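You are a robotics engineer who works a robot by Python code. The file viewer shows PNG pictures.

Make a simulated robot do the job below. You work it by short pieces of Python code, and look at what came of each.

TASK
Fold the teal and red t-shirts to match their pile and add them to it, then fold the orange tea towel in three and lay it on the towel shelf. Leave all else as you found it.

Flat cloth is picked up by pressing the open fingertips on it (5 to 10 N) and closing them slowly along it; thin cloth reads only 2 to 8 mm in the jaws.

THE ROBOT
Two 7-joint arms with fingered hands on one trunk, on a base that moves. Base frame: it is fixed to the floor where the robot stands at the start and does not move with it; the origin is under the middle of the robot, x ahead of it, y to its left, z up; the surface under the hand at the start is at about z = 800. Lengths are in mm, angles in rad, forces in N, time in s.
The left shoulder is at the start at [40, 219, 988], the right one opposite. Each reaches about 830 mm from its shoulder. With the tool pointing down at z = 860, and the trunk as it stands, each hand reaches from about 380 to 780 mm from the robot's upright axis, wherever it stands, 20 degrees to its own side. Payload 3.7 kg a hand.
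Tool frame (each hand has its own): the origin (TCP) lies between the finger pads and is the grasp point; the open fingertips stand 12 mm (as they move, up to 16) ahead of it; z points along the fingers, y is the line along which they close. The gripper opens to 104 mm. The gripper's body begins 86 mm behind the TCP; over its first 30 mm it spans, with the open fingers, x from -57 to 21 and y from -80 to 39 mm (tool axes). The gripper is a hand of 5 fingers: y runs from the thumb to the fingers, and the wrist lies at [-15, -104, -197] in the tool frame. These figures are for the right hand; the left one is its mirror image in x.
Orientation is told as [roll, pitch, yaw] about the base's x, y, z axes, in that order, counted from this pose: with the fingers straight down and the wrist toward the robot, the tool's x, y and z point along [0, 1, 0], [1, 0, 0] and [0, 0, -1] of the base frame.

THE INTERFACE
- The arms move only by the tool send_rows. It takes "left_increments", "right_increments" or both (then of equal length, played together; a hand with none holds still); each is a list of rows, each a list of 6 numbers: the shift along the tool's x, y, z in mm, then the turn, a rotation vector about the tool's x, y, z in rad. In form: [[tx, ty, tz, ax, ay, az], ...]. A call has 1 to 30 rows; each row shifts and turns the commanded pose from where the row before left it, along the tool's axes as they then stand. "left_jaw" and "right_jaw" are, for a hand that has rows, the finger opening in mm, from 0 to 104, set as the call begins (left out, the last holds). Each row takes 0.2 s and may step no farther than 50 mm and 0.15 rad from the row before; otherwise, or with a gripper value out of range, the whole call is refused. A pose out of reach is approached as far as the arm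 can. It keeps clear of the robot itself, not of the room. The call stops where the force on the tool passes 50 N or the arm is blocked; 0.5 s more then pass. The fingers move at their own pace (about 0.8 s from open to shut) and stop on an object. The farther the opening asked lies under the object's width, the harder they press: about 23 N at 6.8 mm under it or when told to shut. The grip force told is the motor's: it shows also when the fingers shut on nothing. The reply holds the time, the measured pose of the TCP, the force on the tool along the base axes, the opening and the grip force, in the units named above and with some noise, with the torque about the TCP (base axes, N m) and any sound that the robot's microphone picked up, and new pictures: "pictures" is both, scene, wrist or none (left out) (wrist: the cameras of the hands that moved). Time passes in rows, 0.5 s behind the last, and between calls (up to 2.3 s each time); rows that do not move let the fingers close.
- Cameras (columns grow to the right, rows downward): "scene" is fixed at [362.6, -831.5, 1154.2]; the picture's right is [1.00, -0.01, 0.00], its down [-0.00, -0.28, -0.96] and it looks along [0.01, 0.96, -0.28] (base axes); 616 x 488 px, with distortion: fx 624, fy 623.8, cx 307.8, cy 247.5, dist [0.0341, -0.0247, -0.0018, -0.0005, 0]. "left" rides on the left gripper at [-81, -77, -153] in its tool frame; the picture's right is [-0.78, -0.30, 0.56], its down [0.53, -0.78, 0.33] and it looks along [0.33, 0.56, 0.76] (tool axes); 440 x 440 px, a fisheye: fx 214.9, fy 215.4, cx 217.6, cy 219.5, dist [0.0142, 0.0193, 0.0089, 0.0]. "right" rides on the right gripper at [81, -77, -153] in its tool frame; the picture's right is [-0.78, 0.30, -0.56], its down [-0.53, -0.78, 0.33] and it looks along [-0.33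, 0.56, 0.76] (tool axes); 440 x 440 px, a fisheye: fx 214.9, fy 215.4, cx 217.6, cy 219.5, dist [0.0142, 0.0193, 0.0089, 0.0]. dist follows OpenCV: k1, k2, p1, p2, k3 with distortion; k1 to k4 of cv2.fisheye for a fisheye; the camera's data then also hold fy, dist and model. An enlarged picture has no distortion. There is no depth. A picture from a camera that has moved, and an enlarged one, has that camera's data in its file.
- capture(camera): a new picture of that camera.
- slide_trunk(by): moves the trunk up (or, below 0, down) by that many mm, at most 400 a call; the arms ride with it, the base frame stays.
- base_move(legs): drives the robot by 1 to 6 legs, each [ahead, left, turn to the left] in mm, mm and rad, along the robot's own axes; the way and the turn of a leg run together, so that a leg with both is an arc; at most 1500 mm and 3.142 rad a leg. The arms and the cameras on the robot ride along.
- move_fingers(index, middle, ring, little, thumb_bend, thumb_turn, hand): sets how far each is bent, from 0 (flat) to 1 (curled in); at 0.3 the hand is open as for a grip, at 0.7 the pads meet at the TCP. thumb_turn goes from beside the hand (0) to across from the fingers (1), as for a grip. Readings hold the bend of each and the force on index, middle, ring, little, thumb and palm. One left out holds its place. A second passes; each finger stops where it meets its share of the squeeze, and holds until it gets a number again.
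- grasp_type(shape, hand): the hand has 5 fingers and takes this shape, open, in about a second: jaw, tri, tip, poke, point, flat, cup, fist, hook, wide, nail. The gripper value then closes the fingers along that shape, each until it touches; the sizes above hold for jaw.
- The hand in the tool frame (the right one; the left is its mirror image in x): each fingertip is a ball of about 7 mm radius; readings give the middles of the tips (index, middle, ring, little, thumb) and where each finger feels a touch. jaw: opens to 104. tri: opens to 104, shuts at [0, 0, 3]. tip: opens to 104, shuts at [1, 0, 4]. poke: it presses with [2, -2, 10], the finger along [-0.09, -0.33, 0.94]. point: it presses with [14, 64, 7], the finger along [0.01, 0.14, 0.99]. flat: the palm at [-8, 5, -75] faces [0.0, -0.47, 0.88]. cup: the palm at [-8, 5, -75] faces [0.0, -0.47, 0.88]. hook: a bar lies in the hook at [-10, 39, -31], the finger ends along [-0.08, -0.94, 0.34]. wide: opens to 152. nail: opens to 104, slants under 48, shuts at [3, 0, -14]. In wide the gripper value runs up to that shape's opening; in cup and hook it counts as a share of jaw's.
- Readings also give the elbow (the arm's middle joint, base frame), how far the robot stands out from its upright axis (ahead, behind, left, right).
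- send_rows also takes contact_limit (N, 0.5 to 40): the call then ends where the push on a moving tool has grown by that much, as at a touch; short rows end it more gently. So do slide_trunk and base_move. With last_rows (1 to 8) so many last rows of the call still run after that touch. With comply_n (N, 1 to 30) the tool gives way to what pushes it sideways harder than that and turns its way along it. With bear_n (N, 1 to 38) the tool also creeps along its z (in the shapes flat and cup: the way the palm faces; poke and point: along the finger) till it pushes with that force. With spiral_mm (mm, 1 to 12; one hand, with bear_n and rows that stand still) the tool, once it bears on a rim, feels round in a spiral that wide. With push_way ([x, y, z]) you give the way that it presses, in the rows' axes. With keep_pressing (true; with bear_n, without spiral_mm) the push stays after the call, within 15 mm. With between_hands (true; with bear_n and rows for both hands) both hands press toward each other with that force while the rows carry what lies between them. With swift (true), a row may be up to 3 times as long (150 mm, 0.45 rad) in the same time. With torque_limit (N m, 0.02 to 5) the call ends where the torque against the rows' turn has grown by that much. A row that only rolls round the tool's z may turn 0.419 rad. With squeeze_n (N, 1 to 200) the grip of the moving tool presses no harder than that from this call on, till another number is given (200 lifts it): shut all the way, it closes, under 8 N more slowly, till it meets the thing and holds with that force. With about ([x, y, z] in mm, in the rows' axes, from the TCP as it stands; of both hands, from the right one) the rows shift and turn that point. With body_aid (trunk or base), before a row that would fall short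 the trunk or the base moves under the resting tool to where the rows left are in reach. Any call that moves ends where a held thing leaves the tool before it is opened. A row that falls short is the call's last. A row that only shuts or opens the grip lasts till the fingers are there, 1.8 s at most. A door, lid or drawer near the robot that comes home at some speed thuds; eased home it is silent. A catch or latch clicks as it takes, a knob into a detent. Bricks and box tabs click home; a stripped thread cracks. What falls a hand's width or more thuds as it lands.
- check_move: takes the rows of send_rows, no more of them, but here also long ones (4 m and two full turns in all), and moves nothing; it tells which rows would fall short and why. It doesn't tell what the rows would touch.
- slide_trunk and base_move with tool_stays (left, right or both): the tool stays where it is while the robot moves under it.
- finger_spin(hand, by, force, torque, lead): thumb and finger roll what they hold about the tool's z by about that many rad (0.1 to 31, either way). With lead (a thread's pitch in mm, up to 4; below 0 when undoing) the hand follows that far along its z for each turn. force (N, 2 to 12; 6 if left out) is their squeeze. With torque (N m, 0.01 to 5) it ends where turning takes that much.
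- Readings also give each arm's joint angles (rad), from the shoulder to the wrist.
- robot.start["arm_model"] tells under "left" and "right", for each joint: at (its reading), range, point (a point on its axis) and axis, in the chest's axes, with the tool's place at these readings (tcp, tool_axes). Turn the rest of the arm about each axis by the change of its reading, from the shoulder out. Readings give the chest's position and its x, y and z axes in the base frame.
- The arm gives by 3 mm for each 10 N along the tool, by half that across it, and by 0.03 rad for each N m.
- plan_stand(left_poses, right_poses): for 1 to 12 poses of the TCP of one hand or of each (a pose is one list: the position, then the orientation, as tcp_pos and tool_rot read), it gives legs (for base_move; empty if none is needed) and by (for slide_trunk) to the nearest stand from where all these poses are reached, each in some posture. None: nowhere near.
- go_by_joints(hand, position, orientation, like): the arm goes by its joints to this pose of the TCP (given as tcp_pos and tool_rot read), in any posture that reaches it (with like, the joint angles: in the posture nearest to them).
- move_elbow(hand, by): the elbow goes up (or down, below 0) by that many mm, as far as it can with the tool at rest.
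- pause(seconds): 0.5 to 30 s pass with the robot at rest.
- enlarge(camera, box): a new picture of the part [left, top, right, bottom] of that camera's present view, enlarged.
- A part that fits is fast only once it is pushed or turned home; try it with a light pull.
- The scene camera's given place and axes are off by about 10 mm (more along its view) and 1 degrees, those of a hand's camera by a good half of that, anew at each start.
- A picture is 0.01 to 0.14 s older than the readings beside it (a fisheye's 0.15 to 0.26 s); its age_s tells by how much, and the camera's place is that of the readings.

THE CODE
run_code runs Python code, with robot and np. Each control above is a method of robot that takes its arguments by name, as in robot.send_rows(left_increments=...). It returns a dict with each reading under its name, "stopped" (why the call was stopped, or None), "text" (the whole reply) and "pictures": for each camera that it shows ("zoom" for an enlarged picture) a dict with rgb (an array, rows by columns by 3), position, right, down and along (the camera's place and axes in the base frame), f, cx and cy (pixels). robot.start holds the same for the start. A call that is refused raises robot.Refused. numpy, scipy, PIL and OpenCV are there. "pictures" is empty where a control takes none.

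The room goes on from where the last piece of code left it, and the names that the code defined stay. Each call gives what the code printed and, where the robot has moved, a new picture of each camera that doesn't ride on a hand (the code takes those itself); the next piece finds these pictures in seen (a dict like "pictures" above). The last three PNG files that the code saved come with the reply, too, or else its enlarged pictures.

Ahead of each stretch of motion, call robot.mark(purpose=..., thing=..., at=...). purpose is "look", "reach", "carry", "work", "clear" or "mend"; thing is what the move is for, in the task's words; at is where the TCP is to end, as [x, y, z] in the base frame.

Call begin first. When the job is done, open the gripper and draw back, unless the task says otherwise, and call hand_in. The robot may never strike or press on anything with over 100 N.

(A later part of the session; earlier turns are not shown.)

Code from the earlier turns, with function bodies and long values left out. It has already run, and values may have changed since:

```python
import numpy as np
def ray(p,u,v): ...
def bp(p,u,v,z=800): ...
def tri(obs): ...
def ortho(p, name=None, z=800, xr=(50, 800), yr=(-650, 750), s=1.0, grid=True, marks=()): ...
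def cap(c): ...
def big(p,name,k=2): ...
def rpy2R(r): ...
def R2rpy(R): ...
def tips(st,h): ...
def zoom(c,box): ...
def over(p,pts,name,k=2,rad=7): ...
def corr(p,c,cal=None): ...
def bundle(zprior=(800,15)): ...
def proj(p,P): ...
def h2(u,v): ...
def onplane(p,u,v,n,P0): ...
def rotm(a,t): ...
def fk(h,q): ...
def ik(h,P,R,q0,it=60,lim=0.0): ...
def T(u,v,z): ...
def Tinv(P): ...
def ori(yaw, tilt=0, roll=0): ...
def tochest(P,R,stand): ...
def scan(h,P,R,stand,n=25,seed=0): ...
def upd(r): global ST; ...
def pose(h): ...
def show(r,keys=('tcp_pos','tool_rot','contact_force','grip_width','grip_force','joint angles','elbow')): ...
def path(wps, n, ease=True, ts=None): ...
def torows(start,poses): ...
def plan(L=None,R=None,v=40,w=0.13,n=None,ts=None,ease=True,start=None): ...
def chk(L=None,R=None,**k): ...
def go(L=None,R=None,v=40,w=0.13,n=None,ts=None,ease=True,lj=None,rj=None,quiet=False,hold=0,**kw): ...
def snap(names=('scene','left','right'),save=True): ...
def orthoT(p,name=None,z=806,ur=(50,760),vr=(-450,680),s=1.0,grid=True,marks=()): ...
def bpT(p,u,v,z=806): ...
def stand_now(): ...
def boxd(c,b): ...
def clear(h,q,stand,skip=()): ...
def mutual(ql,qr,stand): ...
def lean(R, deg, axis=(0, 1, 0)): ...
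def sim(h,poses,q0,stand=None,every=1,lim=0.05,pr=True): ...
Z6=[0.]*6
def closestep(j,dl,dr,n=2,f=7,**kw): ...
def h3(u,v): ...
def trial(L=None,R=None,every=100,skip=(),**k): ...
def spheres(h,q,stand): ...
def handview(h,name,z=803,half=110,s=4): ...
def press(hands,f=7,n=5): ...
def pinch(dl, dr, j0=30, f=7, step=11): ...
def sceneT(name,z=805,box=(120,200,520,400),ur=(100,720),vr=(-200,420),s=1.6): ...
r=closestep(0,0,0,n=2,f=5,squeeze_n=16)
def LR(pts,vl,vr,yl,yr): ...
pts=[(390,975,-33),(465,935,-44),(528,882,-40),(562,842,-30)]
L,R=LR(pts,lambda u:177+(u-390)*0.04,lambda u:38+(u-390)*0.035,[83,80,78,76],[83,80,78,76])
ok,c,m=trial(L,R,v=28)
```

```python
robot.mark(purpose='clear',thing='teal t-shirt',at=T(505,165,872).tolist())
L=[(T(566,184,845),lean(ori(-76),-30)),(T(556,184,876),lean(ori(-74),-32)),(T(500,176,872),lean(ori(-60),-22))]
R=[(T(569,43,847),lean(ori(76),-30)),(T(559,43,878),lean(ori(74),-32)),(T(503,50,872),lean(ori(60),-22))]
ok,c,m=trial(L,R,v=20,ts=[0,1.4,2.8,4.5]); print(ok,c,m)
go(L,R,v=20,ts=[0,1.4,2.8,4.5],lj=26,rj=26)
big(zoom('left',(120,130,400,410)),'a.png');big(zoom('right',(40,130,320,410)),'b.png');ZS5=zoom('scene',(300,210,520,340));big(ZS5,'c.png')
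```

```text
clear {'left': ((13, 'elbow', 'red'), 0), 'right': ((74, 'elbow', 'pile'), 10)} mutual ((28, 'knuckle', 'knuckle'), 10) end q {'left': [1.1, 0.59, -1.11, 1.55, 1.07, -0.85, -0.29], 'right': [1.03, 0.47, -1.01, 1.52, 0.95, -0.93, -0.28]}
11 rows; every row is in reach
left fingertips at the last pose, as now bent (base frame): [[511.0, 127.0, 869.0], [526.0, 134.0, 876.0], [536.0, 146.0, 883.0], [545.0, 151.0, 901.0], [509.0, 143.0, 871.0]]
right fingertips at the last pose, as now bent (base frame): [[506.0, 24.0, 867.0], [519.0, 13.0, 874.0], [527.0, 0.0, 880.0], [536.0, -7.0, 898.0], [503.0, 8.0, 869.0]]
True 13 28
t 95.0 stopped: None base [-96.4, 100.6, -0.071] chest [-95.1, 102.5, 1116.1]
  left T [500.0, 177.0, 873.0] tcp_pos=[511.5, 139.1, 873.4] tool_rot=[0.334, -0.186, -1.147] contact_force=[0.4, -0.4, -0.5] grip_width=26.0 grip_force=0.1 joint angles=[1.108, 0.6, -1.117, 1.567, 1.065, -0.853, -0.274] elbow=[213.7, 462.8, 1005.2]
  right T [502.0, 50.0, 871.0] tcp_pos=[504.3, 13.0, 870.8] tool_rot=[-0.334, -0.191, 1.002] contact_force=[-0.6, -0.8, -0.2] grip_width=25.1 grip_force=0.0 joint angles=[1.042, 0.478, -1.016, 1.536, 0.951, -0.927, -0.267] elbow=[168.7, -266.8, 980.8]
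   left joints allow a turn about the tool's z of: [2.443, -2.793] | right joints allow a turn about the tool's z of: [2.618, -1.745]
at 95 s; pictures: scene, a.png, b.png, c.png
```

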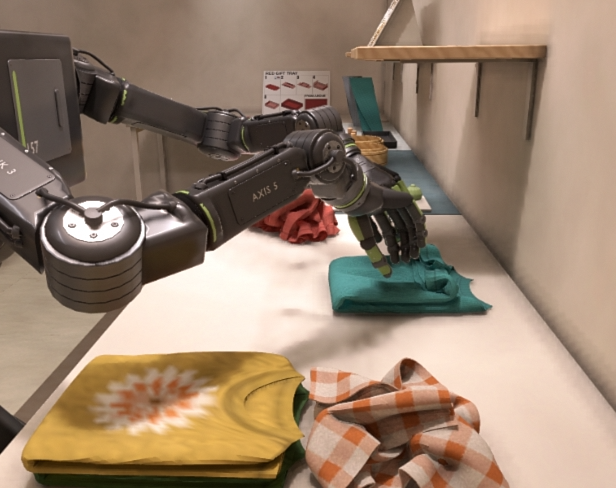

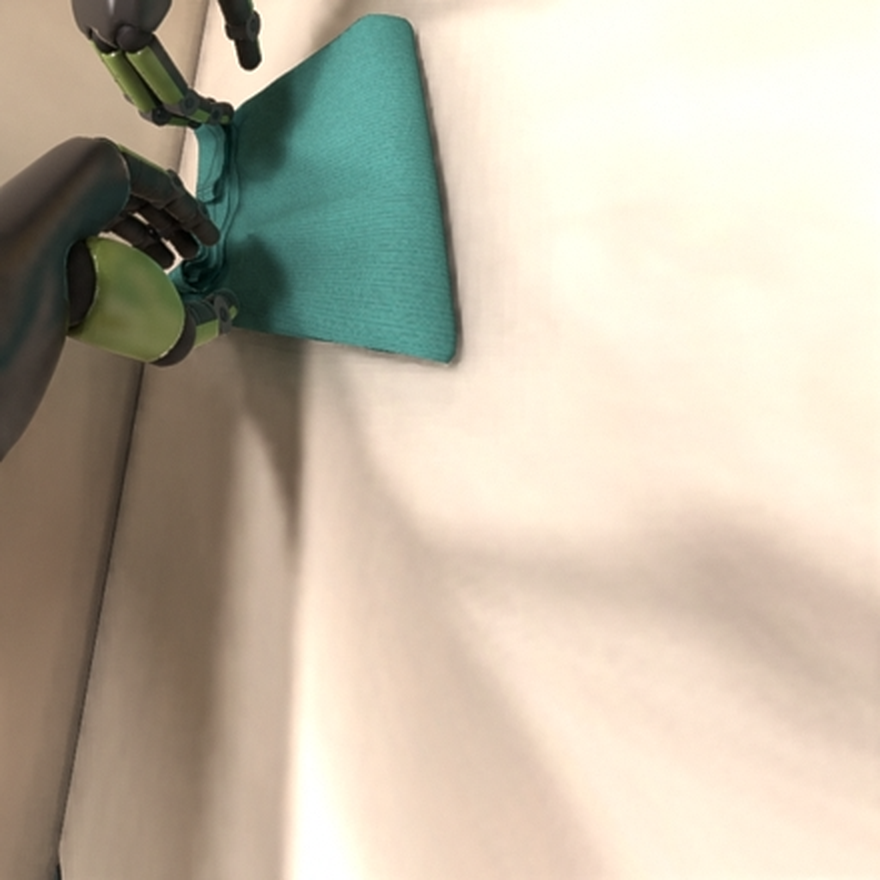

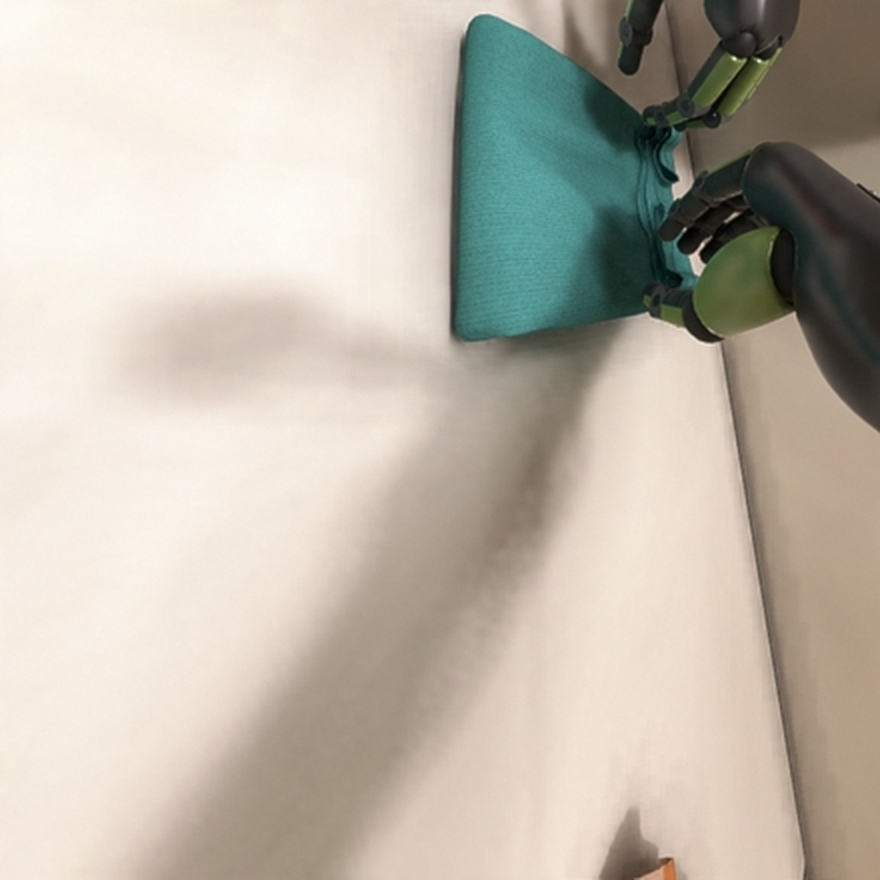

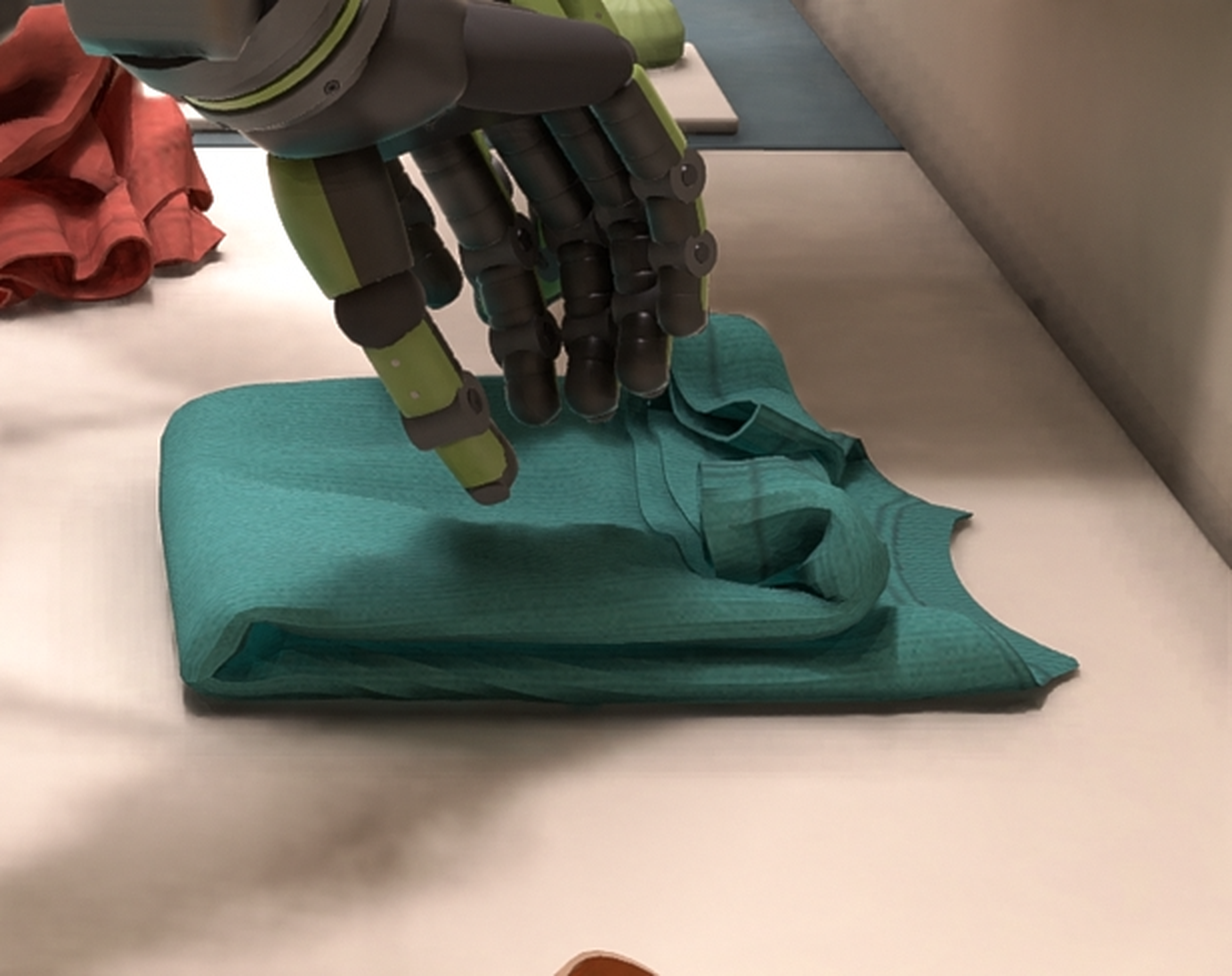

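```python
L=[(T(510,172,835),lean(ori(-58),-22)),(T(560,173,833),lean(ori(-58),-26)),(T(622,175,832),lean(ori(-58),-32))]
R=[(T(512,56,835),lean(ori(58),-22)),(T(562,58,833),lean(ori(58),-26)),(T(624,60,832),lean(ori(58),-32))]
ok,c,m=trial(L,R,v=14,ts=[0,1,2.3,4]); print(ok,c,m)
if ok:
    robot.mark(purpose='work',thing='teal t-shirt: smooth the hem',at=L[-1][0].tolist())
    go(L,R,v=14,ts=[0,1,2.3,4],lj=3,rj=3,contact_limit=6)
    big(zoom('left',(120,130,400,410)),'a.png');big(zoom('right',(40,130,320,410)),'b.png');ZS5=zoom('scene',(300,210,520,340));big(ZS5,'c.png')
```

```text
clear {'left': ((5, 'elbow', 'red'), 9), 'right': ((54, 'fingers', 'wall'), 15)} mutual ((19, 'knuckle', 'knuckle'), 5) end q {'left': [1.13, 0.32, -1.11, 0.91, 1.28, -0.52, -0.81], 'right': [1.11, 0.21, -1.03, 0.86, 1.12, -0.55, -0.75]}
16 rows; every row is in reach
left fingertips at the last pose, as now bent (base frame): [[638.0, 108.0, 832.0], [651.0, 116.0, 839.0], [661.0, 124.0, 850.0], [667.0, 129.0, 868.0], [626.0, 147.0, 824.0]]
right fingertips at the last pose, as now bent (base frame): [[636.0, 33.0, 833.0], [647.0, 23.0, 840.0], [656.0, 14.0, 851.0], [661.0, 6.0, 869.0], [618.0, -4.0, 825.0]]
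True 5 19
t 102.1 stopped: None base [-96.4, 100.6, -0.071] chest [-96.1, 102.4, 1114.4]
  left T [623.0, 175.0, 831.0] tcp_pos=[633.8, 128.0, 831.4] tool_rot=[0.491, -0.28, -1.163] contact_force=[-0.2, 0.5, 0.0] grip_width=2.4 grip_force=0.1 joint angles=[1.126, 0.321, -1.091, 0.93, 1.257, -0.539, -0.806] elbow=[241.4, 383.6, 989.5]
  right T [626.0, 59.0, 832.0] tcp_pos=[628.5, 12.9, 832.5] tool_rot=[-0.486, -0.28, 1.011] contact_force=[-0.3, 0.3, 0.8] grip_width=2.3 grip_force=0.1 joint angles=[1.11, 0.201, -1.014, 0.864, 1.107, -0.562, -0.749] elbow=[210.1, -187.2, 985.2]
   left joints allow a turn about the tool's z of: [0.524, 0.0] | right joints allow a turn about the tool's z of: [0.0, -0.524]
at 102 s; pictures: scene, a.png, b.png, c.png
```

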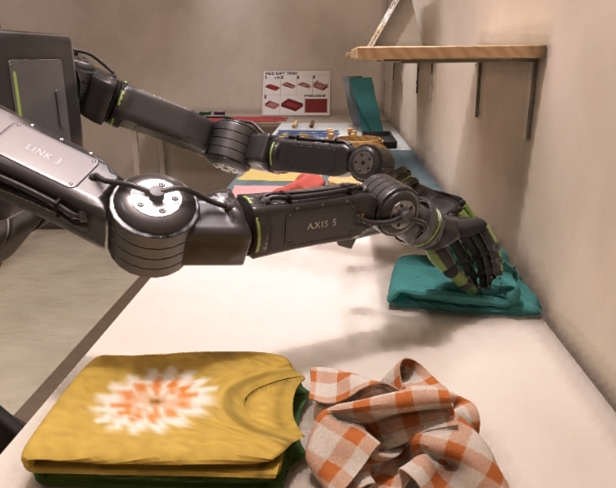

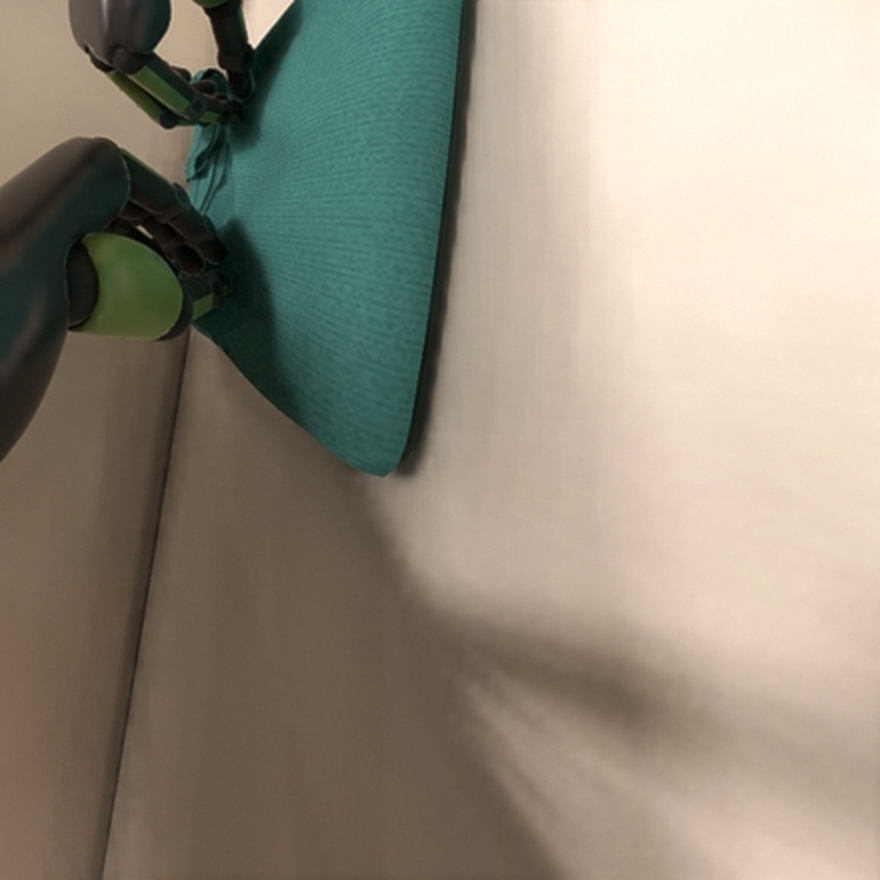

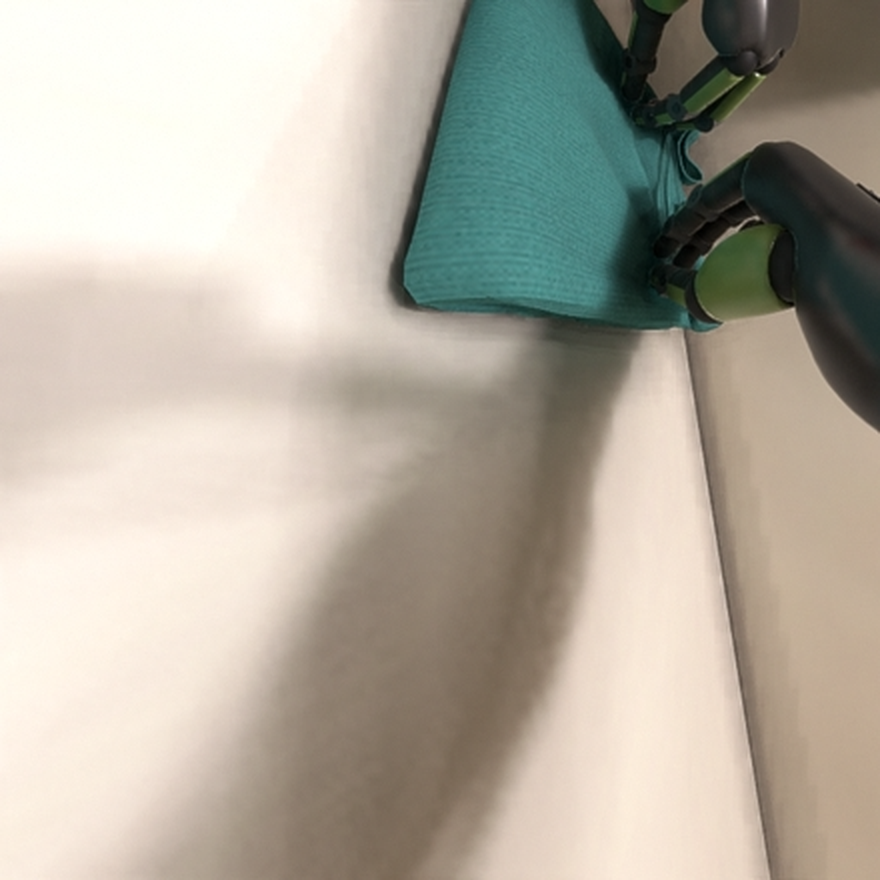

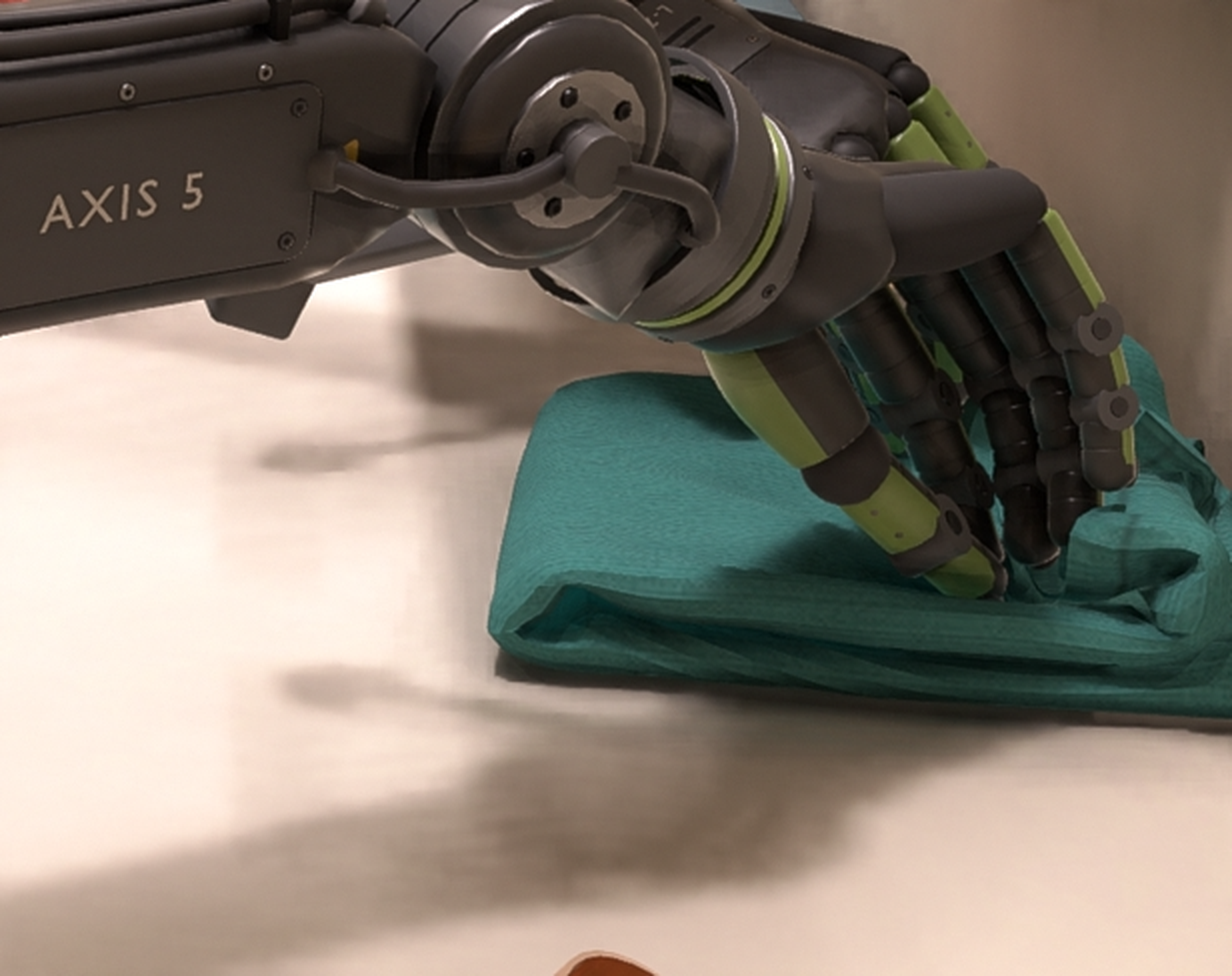

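```python
robot.mark(purpose='mend',thing='teal t-shirt: slide it back from the wall',at=T(390,120,826).tolist())
def shifted(h,d):
    P,R=pose(h); return (P+T(*d),R)
r=go([shifted('left',(-2,0,-5))],[shifted('right',(-2,0,-6))],n=2,hold=2,quiet=True); show(r,('contact_force',))
r=go([shifted('left',(-50,-3,0))],[shifted('right',(-44,-3,0))],v=14,quiet=True); show(r,('contact_force',))
big(zoom('scene',(330,210,570,350)),'c.png')
```

```text
t 103.8 stopped: None base [-96.4, 100.6, -0.071] chest [-96.1, 102.4, 1114.4]
  left T [619.0, 174.0, 826.0] contact_force=[-0.1, 0.4, 1.5]
  right T [623.0, 60.0, 827.0] contact_force=[-0.4, 1.0, -0.1]
   left joints allow a turn about the tool's z of: [0.524, 0.0] | right joints allow a turn about the tool's z of: [0.0, -0.524]
t 105.7 stopped: None base [-96.4, 100.6, -0.071] chest [-93.5, 101.6, 1116.5]
  left T [570.0, 171.0, 828.0] contact_force=[0.7, -0.3, 0.1]
  right T [579.0, 57.0, 827.0] contact_force=[-0.1, 0.1, 0.8]
   left joints allow a turn about the tool's z of: [1.222, -1.745] | right joints allow a turn about the tool's z of: [1.396, -1.047]
at 106 s; pictures: scene, c.png
```

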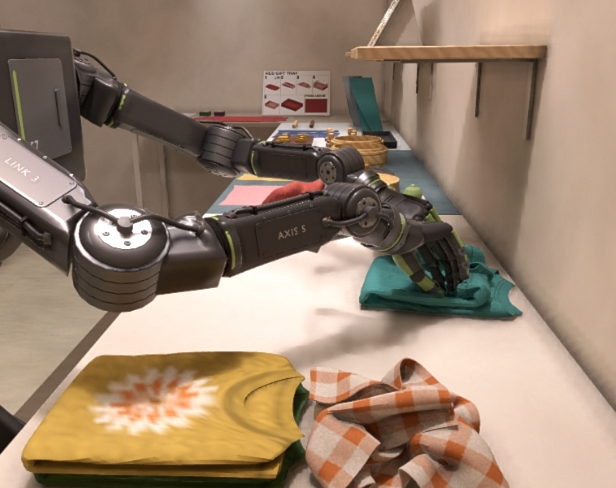

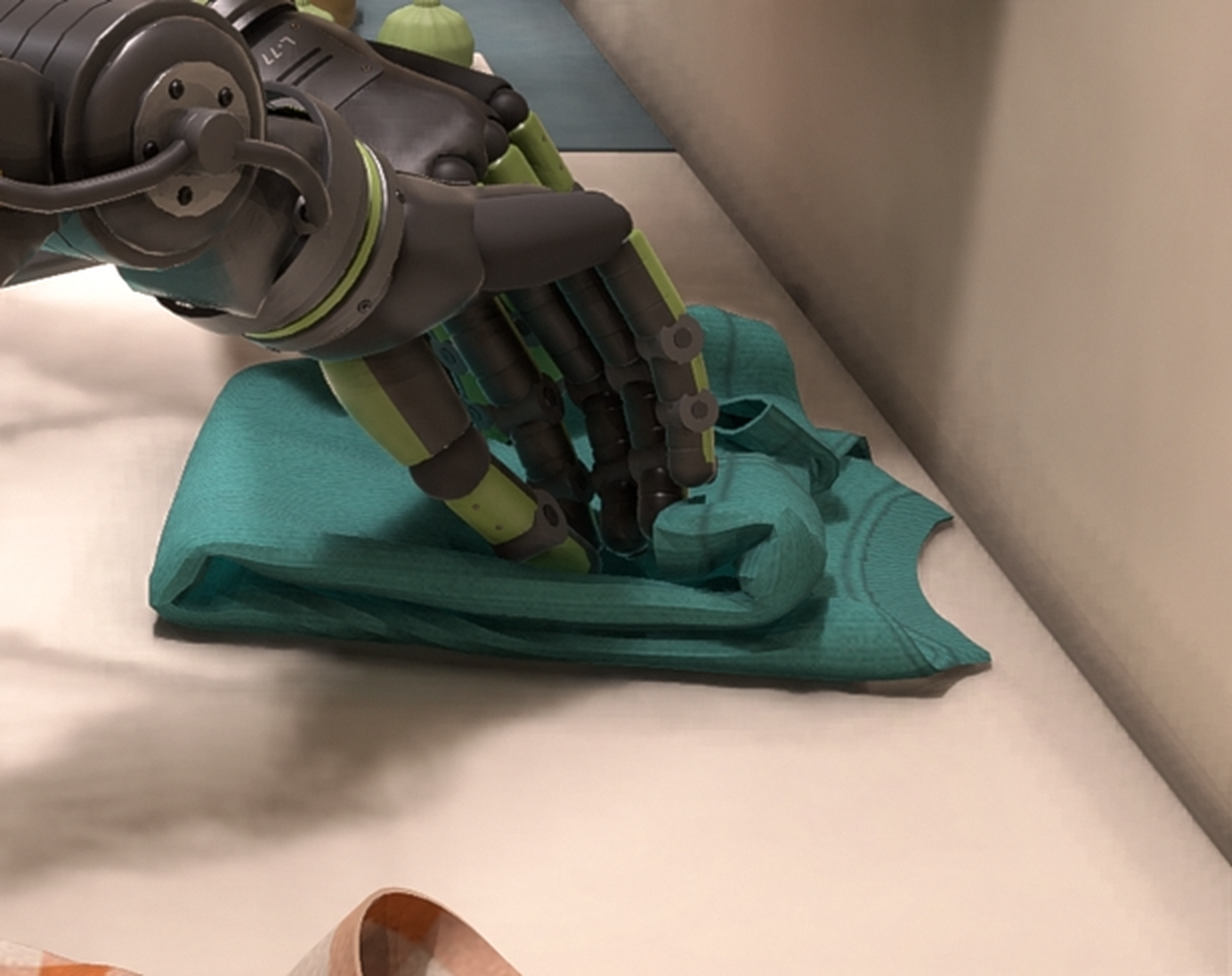

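```python
q=corr(zoom('scene',(330,210,570,350)),'scene'); A=bpT(q,165,622,805);B=bpT(q,930,676,805); ang=np.degrees(np.arctan2(B[1]-A[1],B[0]-A[0])); print(A,B,ang)
pl,pr=Tinv(pose('left')[0]),Tinv(pose('right')[0]); cen=(pl+pr)/2
def place2(dc,da,ln,dz=0):
    Rz=rotm([0,0,1],np.radians(da)); out=[]
    for p,y in((pl,-58),(pr,58)):
        P=cen+np.array([dc[0],dc[1],0])+Rz@(p-cen); P[2]=827+dz
        out.append((T(*P),rotm([0,0,1],np.radians(da))@lean(ori(y),ln)))
    return out
w1=place2((-95,-25),-ang/2,-22,-0.5);w2=place2((-185,-50),-ang,-12,-1)
L=[w1[0],w2[0]];R=[w1[1],w2[1]]
ok,c,m=trial(L,R,v=20); print(ok,c,m)
if ok:
    go(L,R,v=20,contact_limit=10)
    V=snap(save=False); orthoT(V['left'],'a.png',z=815,ur=(100,620),vr=(-200,320),s=1.7); orthoT(V['right'],'b.png',z=815,ur=(100,620),vr=(-200,320),s=1.7);big(zoom('scene',(200,210,440,370)),'c.png')
```

```text
[459.4  46.7 805. ] [667.7  14.6 805. ] -8.760630371500298
clear {'left': ((-7, 'fore', 'red'), 4), 'right': ((55, 'elbow', 'pile'), 3)} mutual ((18, 'knuckle', 'knuckle'), 0) end q {'left': [0.86, 0.53, -1.07, 1.95, 0.64, -1.17, 0.29], 'right': [0.9, 0.71, -1.02, 1.8, 1.16, -0.97, -0.33]}
13 rows; every row is in reach
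left fingertips at the last pose, as now bent (base frame): [[384.0, 82.0, 821.0], [397.0, 92.0, 824.0], [406.0, 106.0, 830.0], [417.0, 114.0, 845.0], [379.0, 98.0, 822.0]]
right fingertips at the last pose, as now bent (base frame): [[400.0, -13.0, 821.0], [415.0, -22.0, 823.0], [426.0, -34.0, 830.0], [438.0, -39.0, 844.0], [398.0, -30.0, 821.0]]
True -7 18
t 114.9 stopped: None base [-96.4, 100.6, -0.071] chest [-95.9, 101.5, 1115.5]
  left T [377.0, 120.0, 826.0] tcp_pos=[385.0, 91.4, 825.8] tool_rot=[0.177, -0.11, -0.943] contact_force=[0.6, -0.6, 0.1] grip_width=0.1 grip_force=0.1 joint angles=[0.86, 0.531, -1.07, 1.95, 0.644, -1.171, 0.288] elbow=[189.5, 446.9, 941.2]
  right T [403.0, 8.0, 824.0] tcp_pos=[402.3, -21.9, 824.2] tool_rot=[-0.182, -0.117, 1.104] contact_force=[-0.7, 0.1, 1.1] grip_width=2.8 grip_force=0.5 joint angles=[0.897, 0.705, -1.011, 1.789, 1.157, -0.965, -0.344] elbow=[116.4, -326.8, 968.0]
   left joints allow a turn about the tool's z of: [3.316, -1.571] | right joints allow a turn about the tool's z of: [2.269, -2.967]
at 115 s; pictures: scene, a.png, b.png, c.png
```

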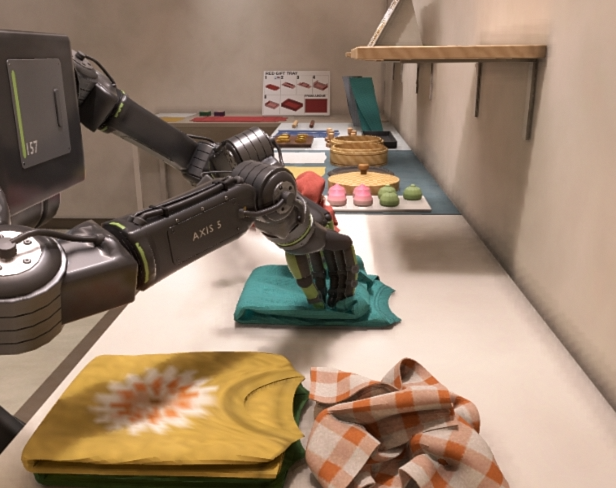

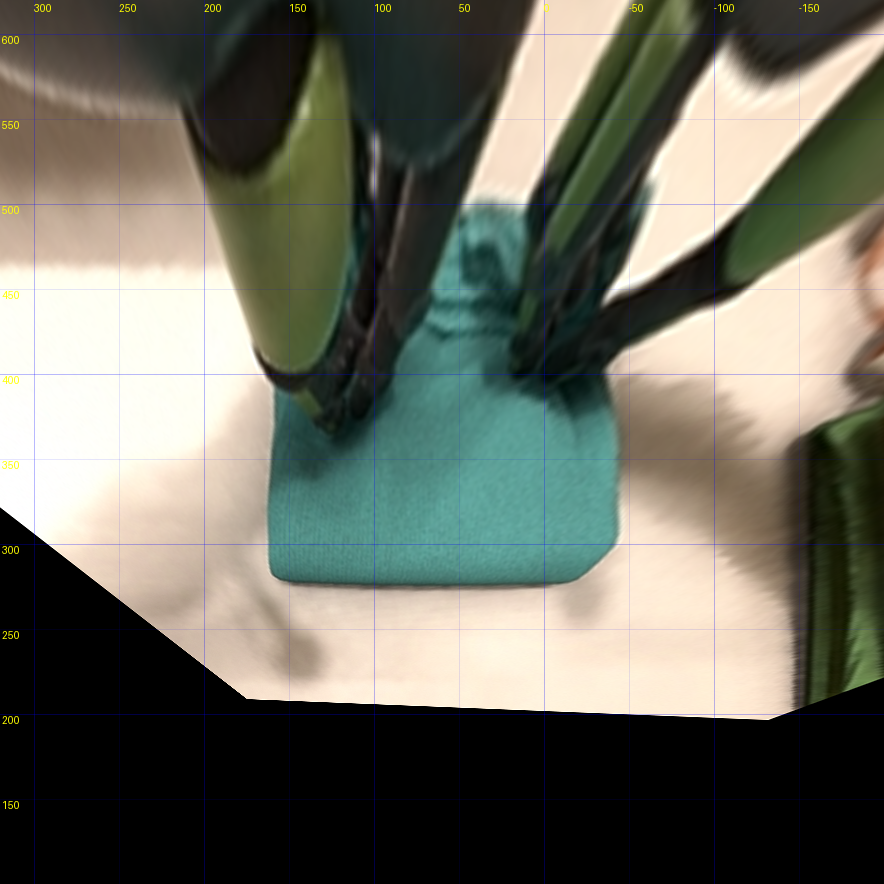

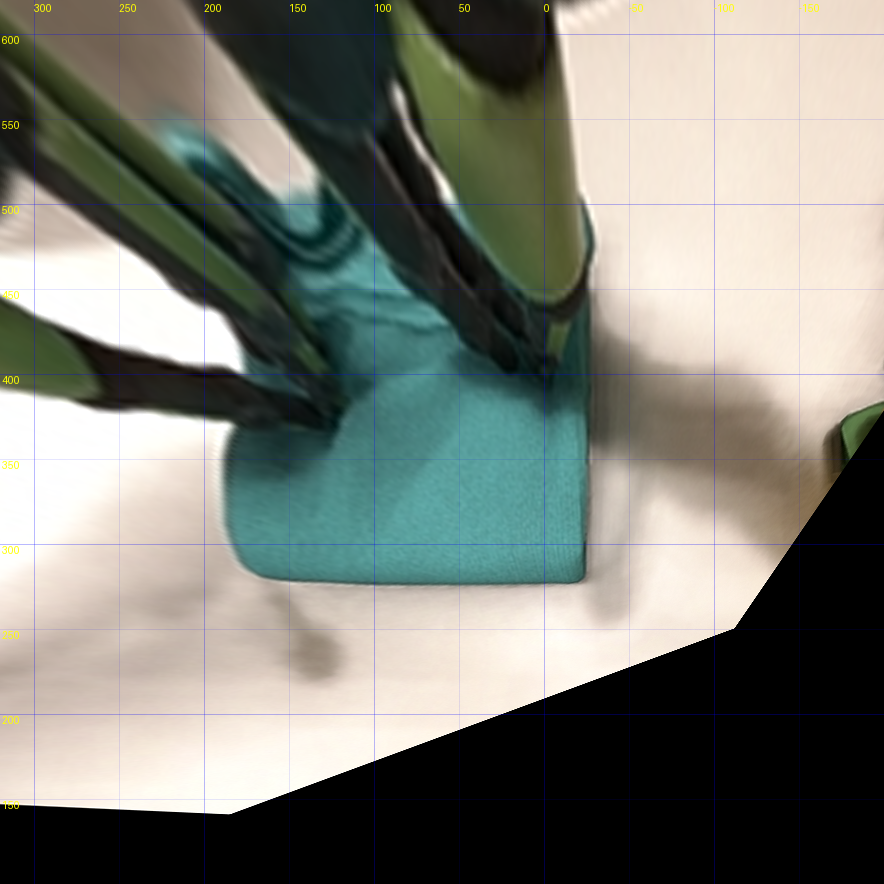

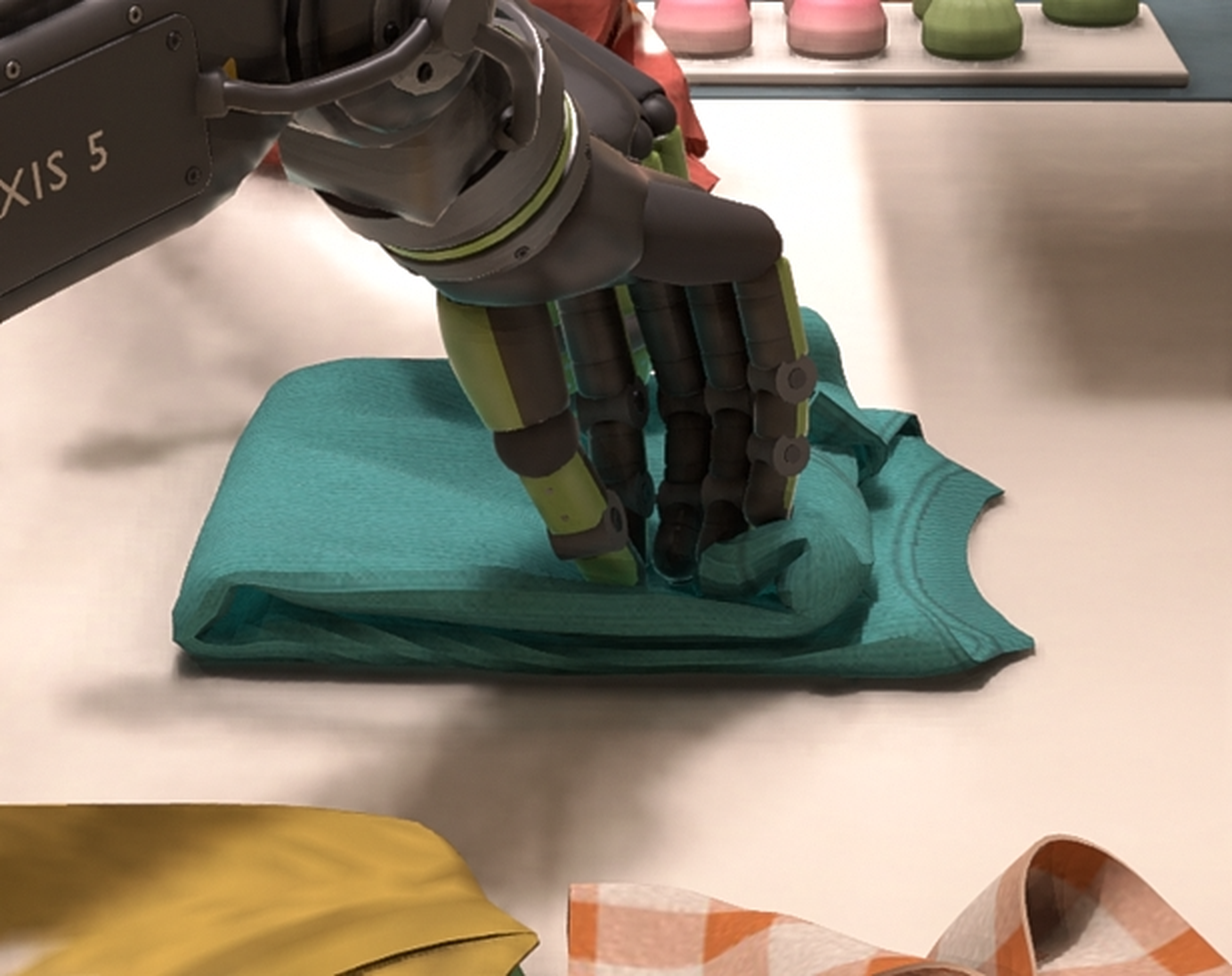

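```python
robot.mark(purpose='work',thing='teal t-shirt: roll the hem out flat',at=T(500,15,836).tolist())
r=upd(robot.send_rows(left_increments=[Z6]*4,bear_n=6,keep_pressing=True)); show(r,('contact_force',))
R=[(T(408,12,833),lean(ori(66),-8)),(T(440,16,842),lean(ori(66),-8)),(T(475,18,843),lean(ori(66),-10))]
go(None,R,v=12)
big(zoom('scene',(220,220,440,350)),'c.png')
```

```text
t 116.1 stopped: None base [-96.4, 100.6, -0.071] chest [-96.4, 101.6, 1115.5]
  left T [377.0, 120.0, 823.0] contact_force=[-0.9, 0.9, 3.9]
  right T [403.0, 8.0, 824.0] contact_force=[0.2, -0.2, 0.7]
   left joints allow a turn about the tool's z of: [3.316, -1.571]
t 117.9 stopped: stopped in row 7 (right hand): the held thing left the tool; the commanded pose is now the measured one base [-96.4, 100.6, -0.071] chest [-97.2, 101.7, 1116.3]
  left T [377.0, 118.0, 821.0] tcp_pos=[384.9, 90.1, 821.0] tool_rot=[0.179, -0.116, -0.944] contact_force=[-0.4, 0.9, 5.2] grip_width=0.1 grip_force=0.6 joint angles=[0.853, 0.529, -1.073, 1.937, 0.635, -1.157, 0.283] elbow=[185.6, 446.1, 934.5]
  right T [418.0, 12.0, 838.0] tcp_pos=[417.5, -18.7, 838.5] tool_rot=[-0.132, -0.055, 1.076] contact_force=[-0.1, 0.2, 0.2] grip_width=4.8 grip_force=0.1 joint angles=[0.979, 0.634, -1.018, 1.695, 1.196, -1.073, -0.319] elbow=[139.1, -308.7, 976.2]
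   right joints allow a turn about the tool's z of: [1.745, -2.618] | stopped in row 7 (right hand): the held thing left the tool; the commanded pose is now the measured one
at 118 s; pictures: scene, c.png
```

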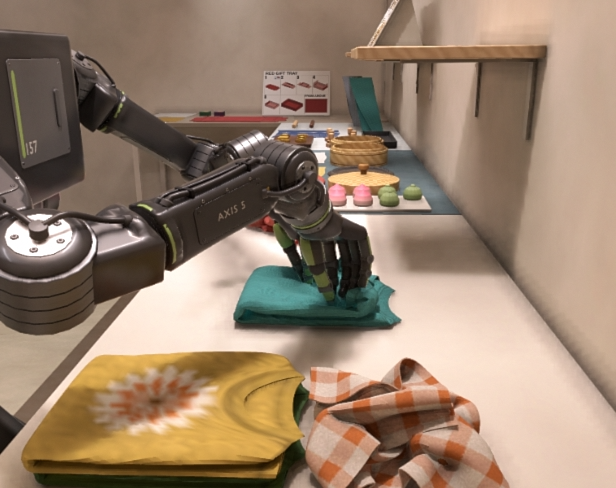

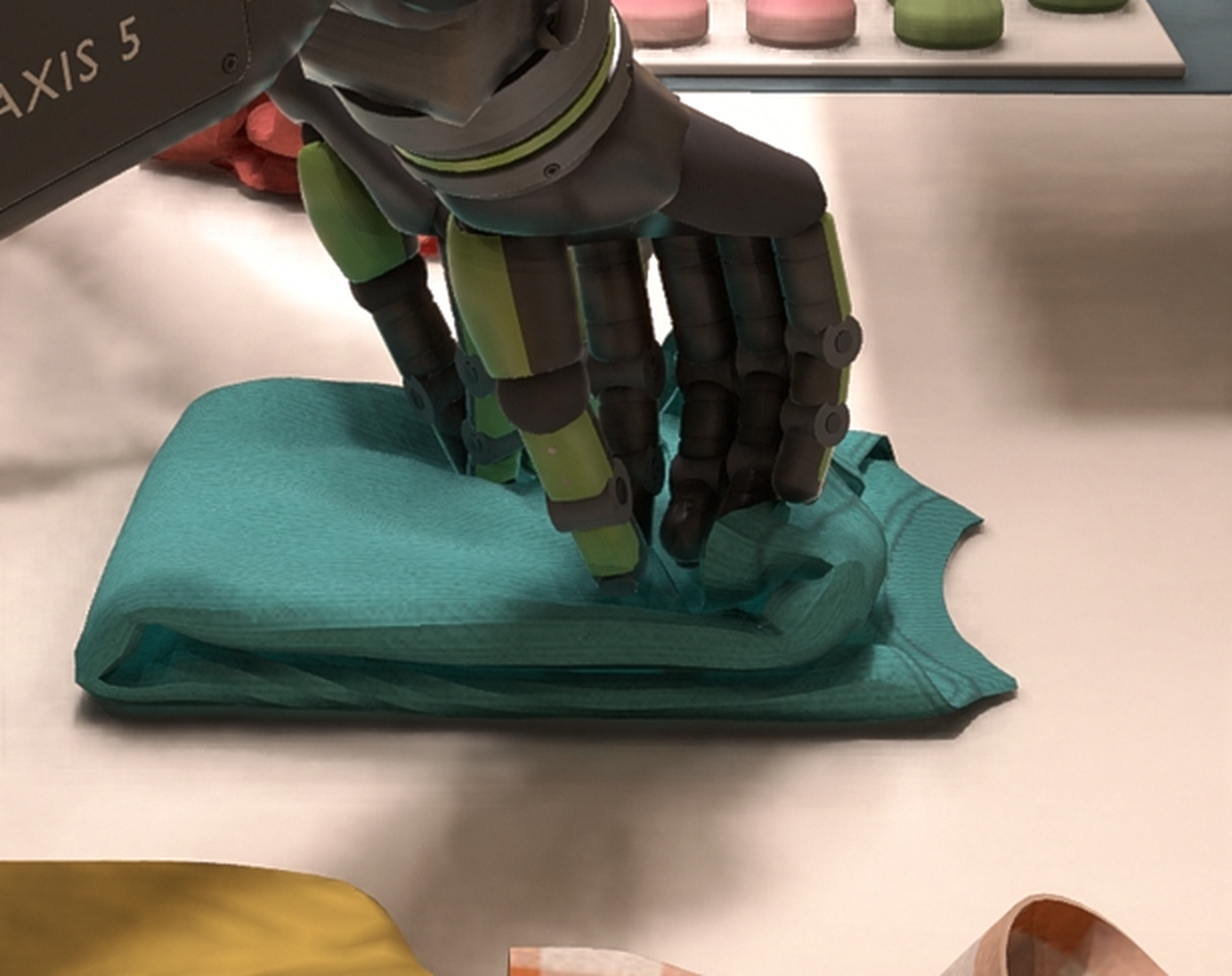

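```python
R=[(T(445,16,837),lean(ori(66),-8)),(T(485,18,835),lean(ori(66),-10))]
go(None,R,v=12)
big(zoom('scene',(220,220,440,350)),'c.png')
```

```text
t 120.0 stopped: None base [-96.4, 100.6, -0.071] chest [-96.7, 101.9, 1116.3]
  left T [377.0, 118.0, 821.0] tcp_pos=[384.9, 90.2, 821.0] tool_rot=[0.179, -0.116, -0.944] contact_force=[-0.8, 0.7, 5.7] grip_width=0.1 grip_force=1.0 joint angles=[0.853, 0.529, -1.073, 1.939, 0.635, -1.157, 0.284] elbow=[186.6, 447.8, 937.9]
  right T [484.0, 20.0, 835.0] tcp_pos=[484.2, -15.8, 835.3] tool_rot=[-0.157, -0.069, 1.082] contact_force=[0.2, -0.2, -0.3] grip_width=4.9 grip_force=0.0 joint angles=[1.051, 0.49, -1.007, 1.381, 1.257, -1.044, -0.531] elbow=[168.5, -271.6, 985.6]
   right joints allow a turn about the tool's z of: [2.793, -1.222]
at 120 s; pictures: scene, c.png
```

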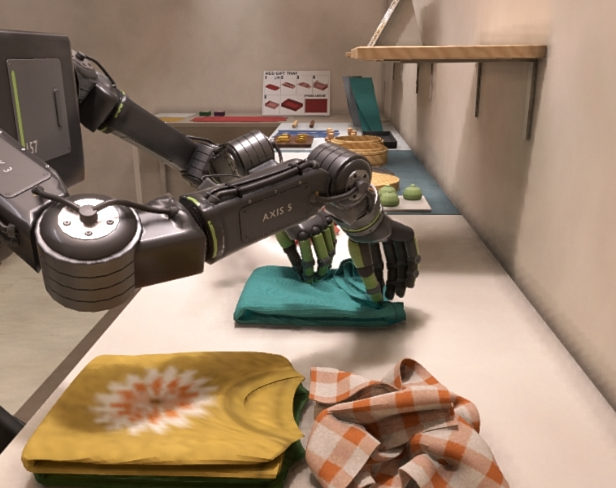

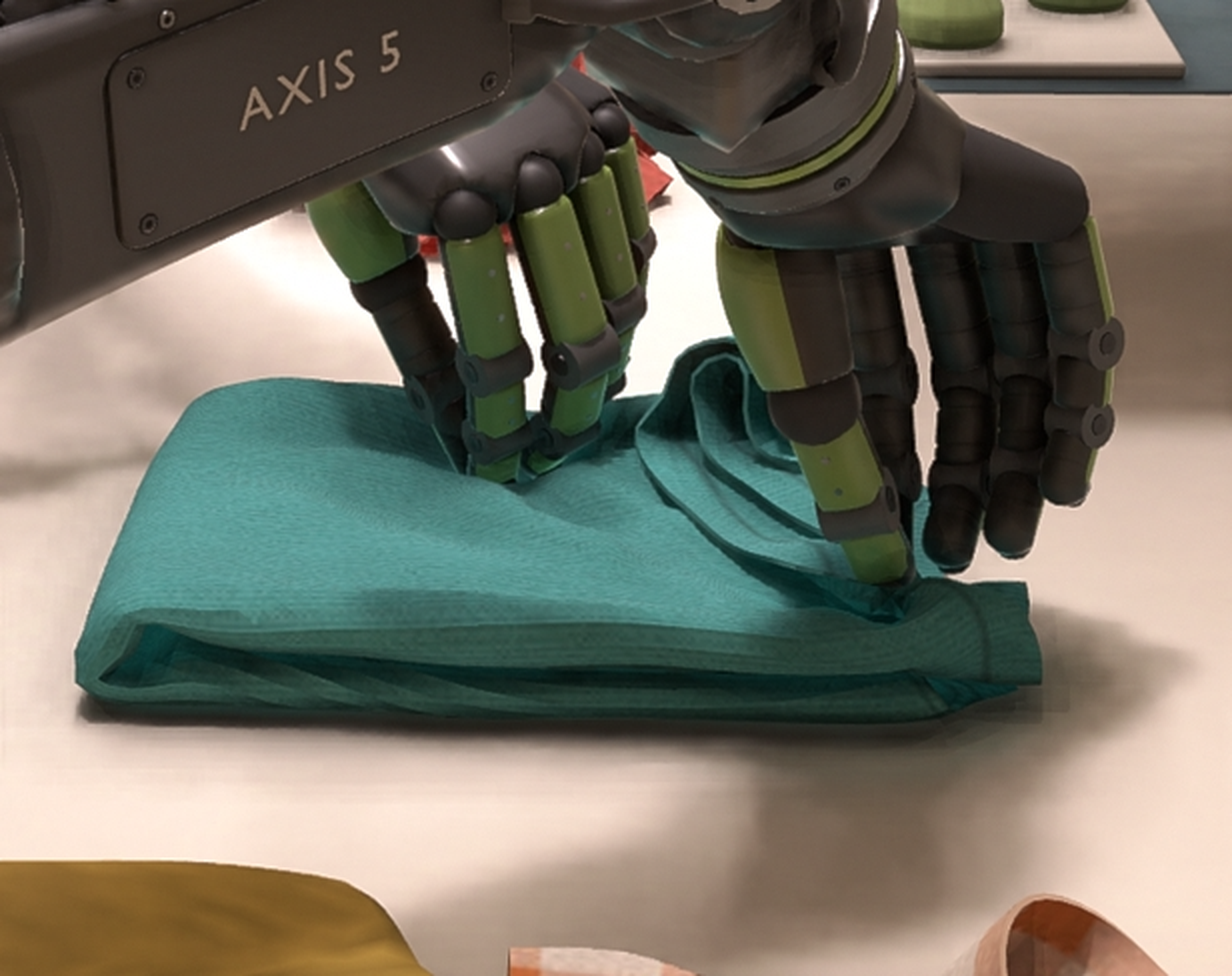

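```python
go(None,[(T(505,20,838),lean(ori(66),-10)),(T(490,10,856),lean(ori(70),-8)),(T(400,2,852),lean(ori(75),-3)),(T(385,3,828),ori(75))],v=28,quiet=True)
r=upd(robot.send_rows(right_increments=[Z6]*4,bear_n=6,keep_pressing=True)); show(r,('contact_force',))
L=[(T(380,125,836),lean(ori(-55),-10)),(T(420,130,837),lean(ori(-60),-8)),(T(455,130,838),lean(ori(-62),-8)),(T(500,128,834),lean(ori(-62),-10))]
ok,c,m=trial(L,None,v=14); print(ok,c,m)
r=go(L,None,v=14,lj=8)
if r['stopped']: r=go(L[1:],None,v=14)
big(zoom('scene',(220,220,440,350)),'c.png')
```

```text
t 123.6 stopped: None base [-96.4, 100.6, -0.071] chest [-97.3, 101.8, 1116.3]
  left T [377.0, 118.0, 821.0] contact_force=[-0.1, 0.8, 4.9]
  right T [385.0, 2.0, 822.0] contact_force=[1.2, -0.4, 4.3]
   right joints allow a turn about the tool's z of: [1.92, -2.443]
clear {'left': ((-1, 'elbow', 'red'), 14)} mutual ((17, 'knuckle', 'knuckle'), 0) end q {'left': [1.08, 0.36, -1.05, 1.28, 1.16, -1.0, -0.42]}
17 rows; every row is in reach
left fingertips at the last pose, as now bent (base frame): [[505.0, 85.0, 828.0], [521.0, 91.0, 830.0], [533.0, 102.0, 836.0], [546.0, 107.0, 850.0], [506.0, 99.0, 828.0]]
True -1 17
t 127.8 stopped: None base [-96.4, 100.6, -0.071] chest [-96.0, 101.8, 1115.5]
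  left T [501.0, 129.0, 831.0] tcp_pos=[509.3, 91.7, 830.8] tool_rot=[0.149, -0.079, -1.161] contact_force=[0.5, -0.5, 0.4] grip_width=7.8 grip_force=0.1 joint angles=[1.073, 0.368, -1.03, 1.29, 1.152, -1.012, -0.414] elbow=[235.6, 395.1, 981.6]
  right T [385.0, 1.0, 820.0] tcp_pos=[384.5, -27.3, 820.0] tool_rot=[-0.009, 0.0, 1.233] contact_force=[-0.4, -0.4, 5.8] grip_width=3.5 grip_force=0.1 joint angles=[0.969, 0.644, -1.009, 1.637, 1.41, -1.178, -0.529] elbow=[134.9, -308.8, 977.9]
   left joints allow a turn about the tool's z of: [0.873, -2.618]
at 128 s; pictures: scene, c.png
```

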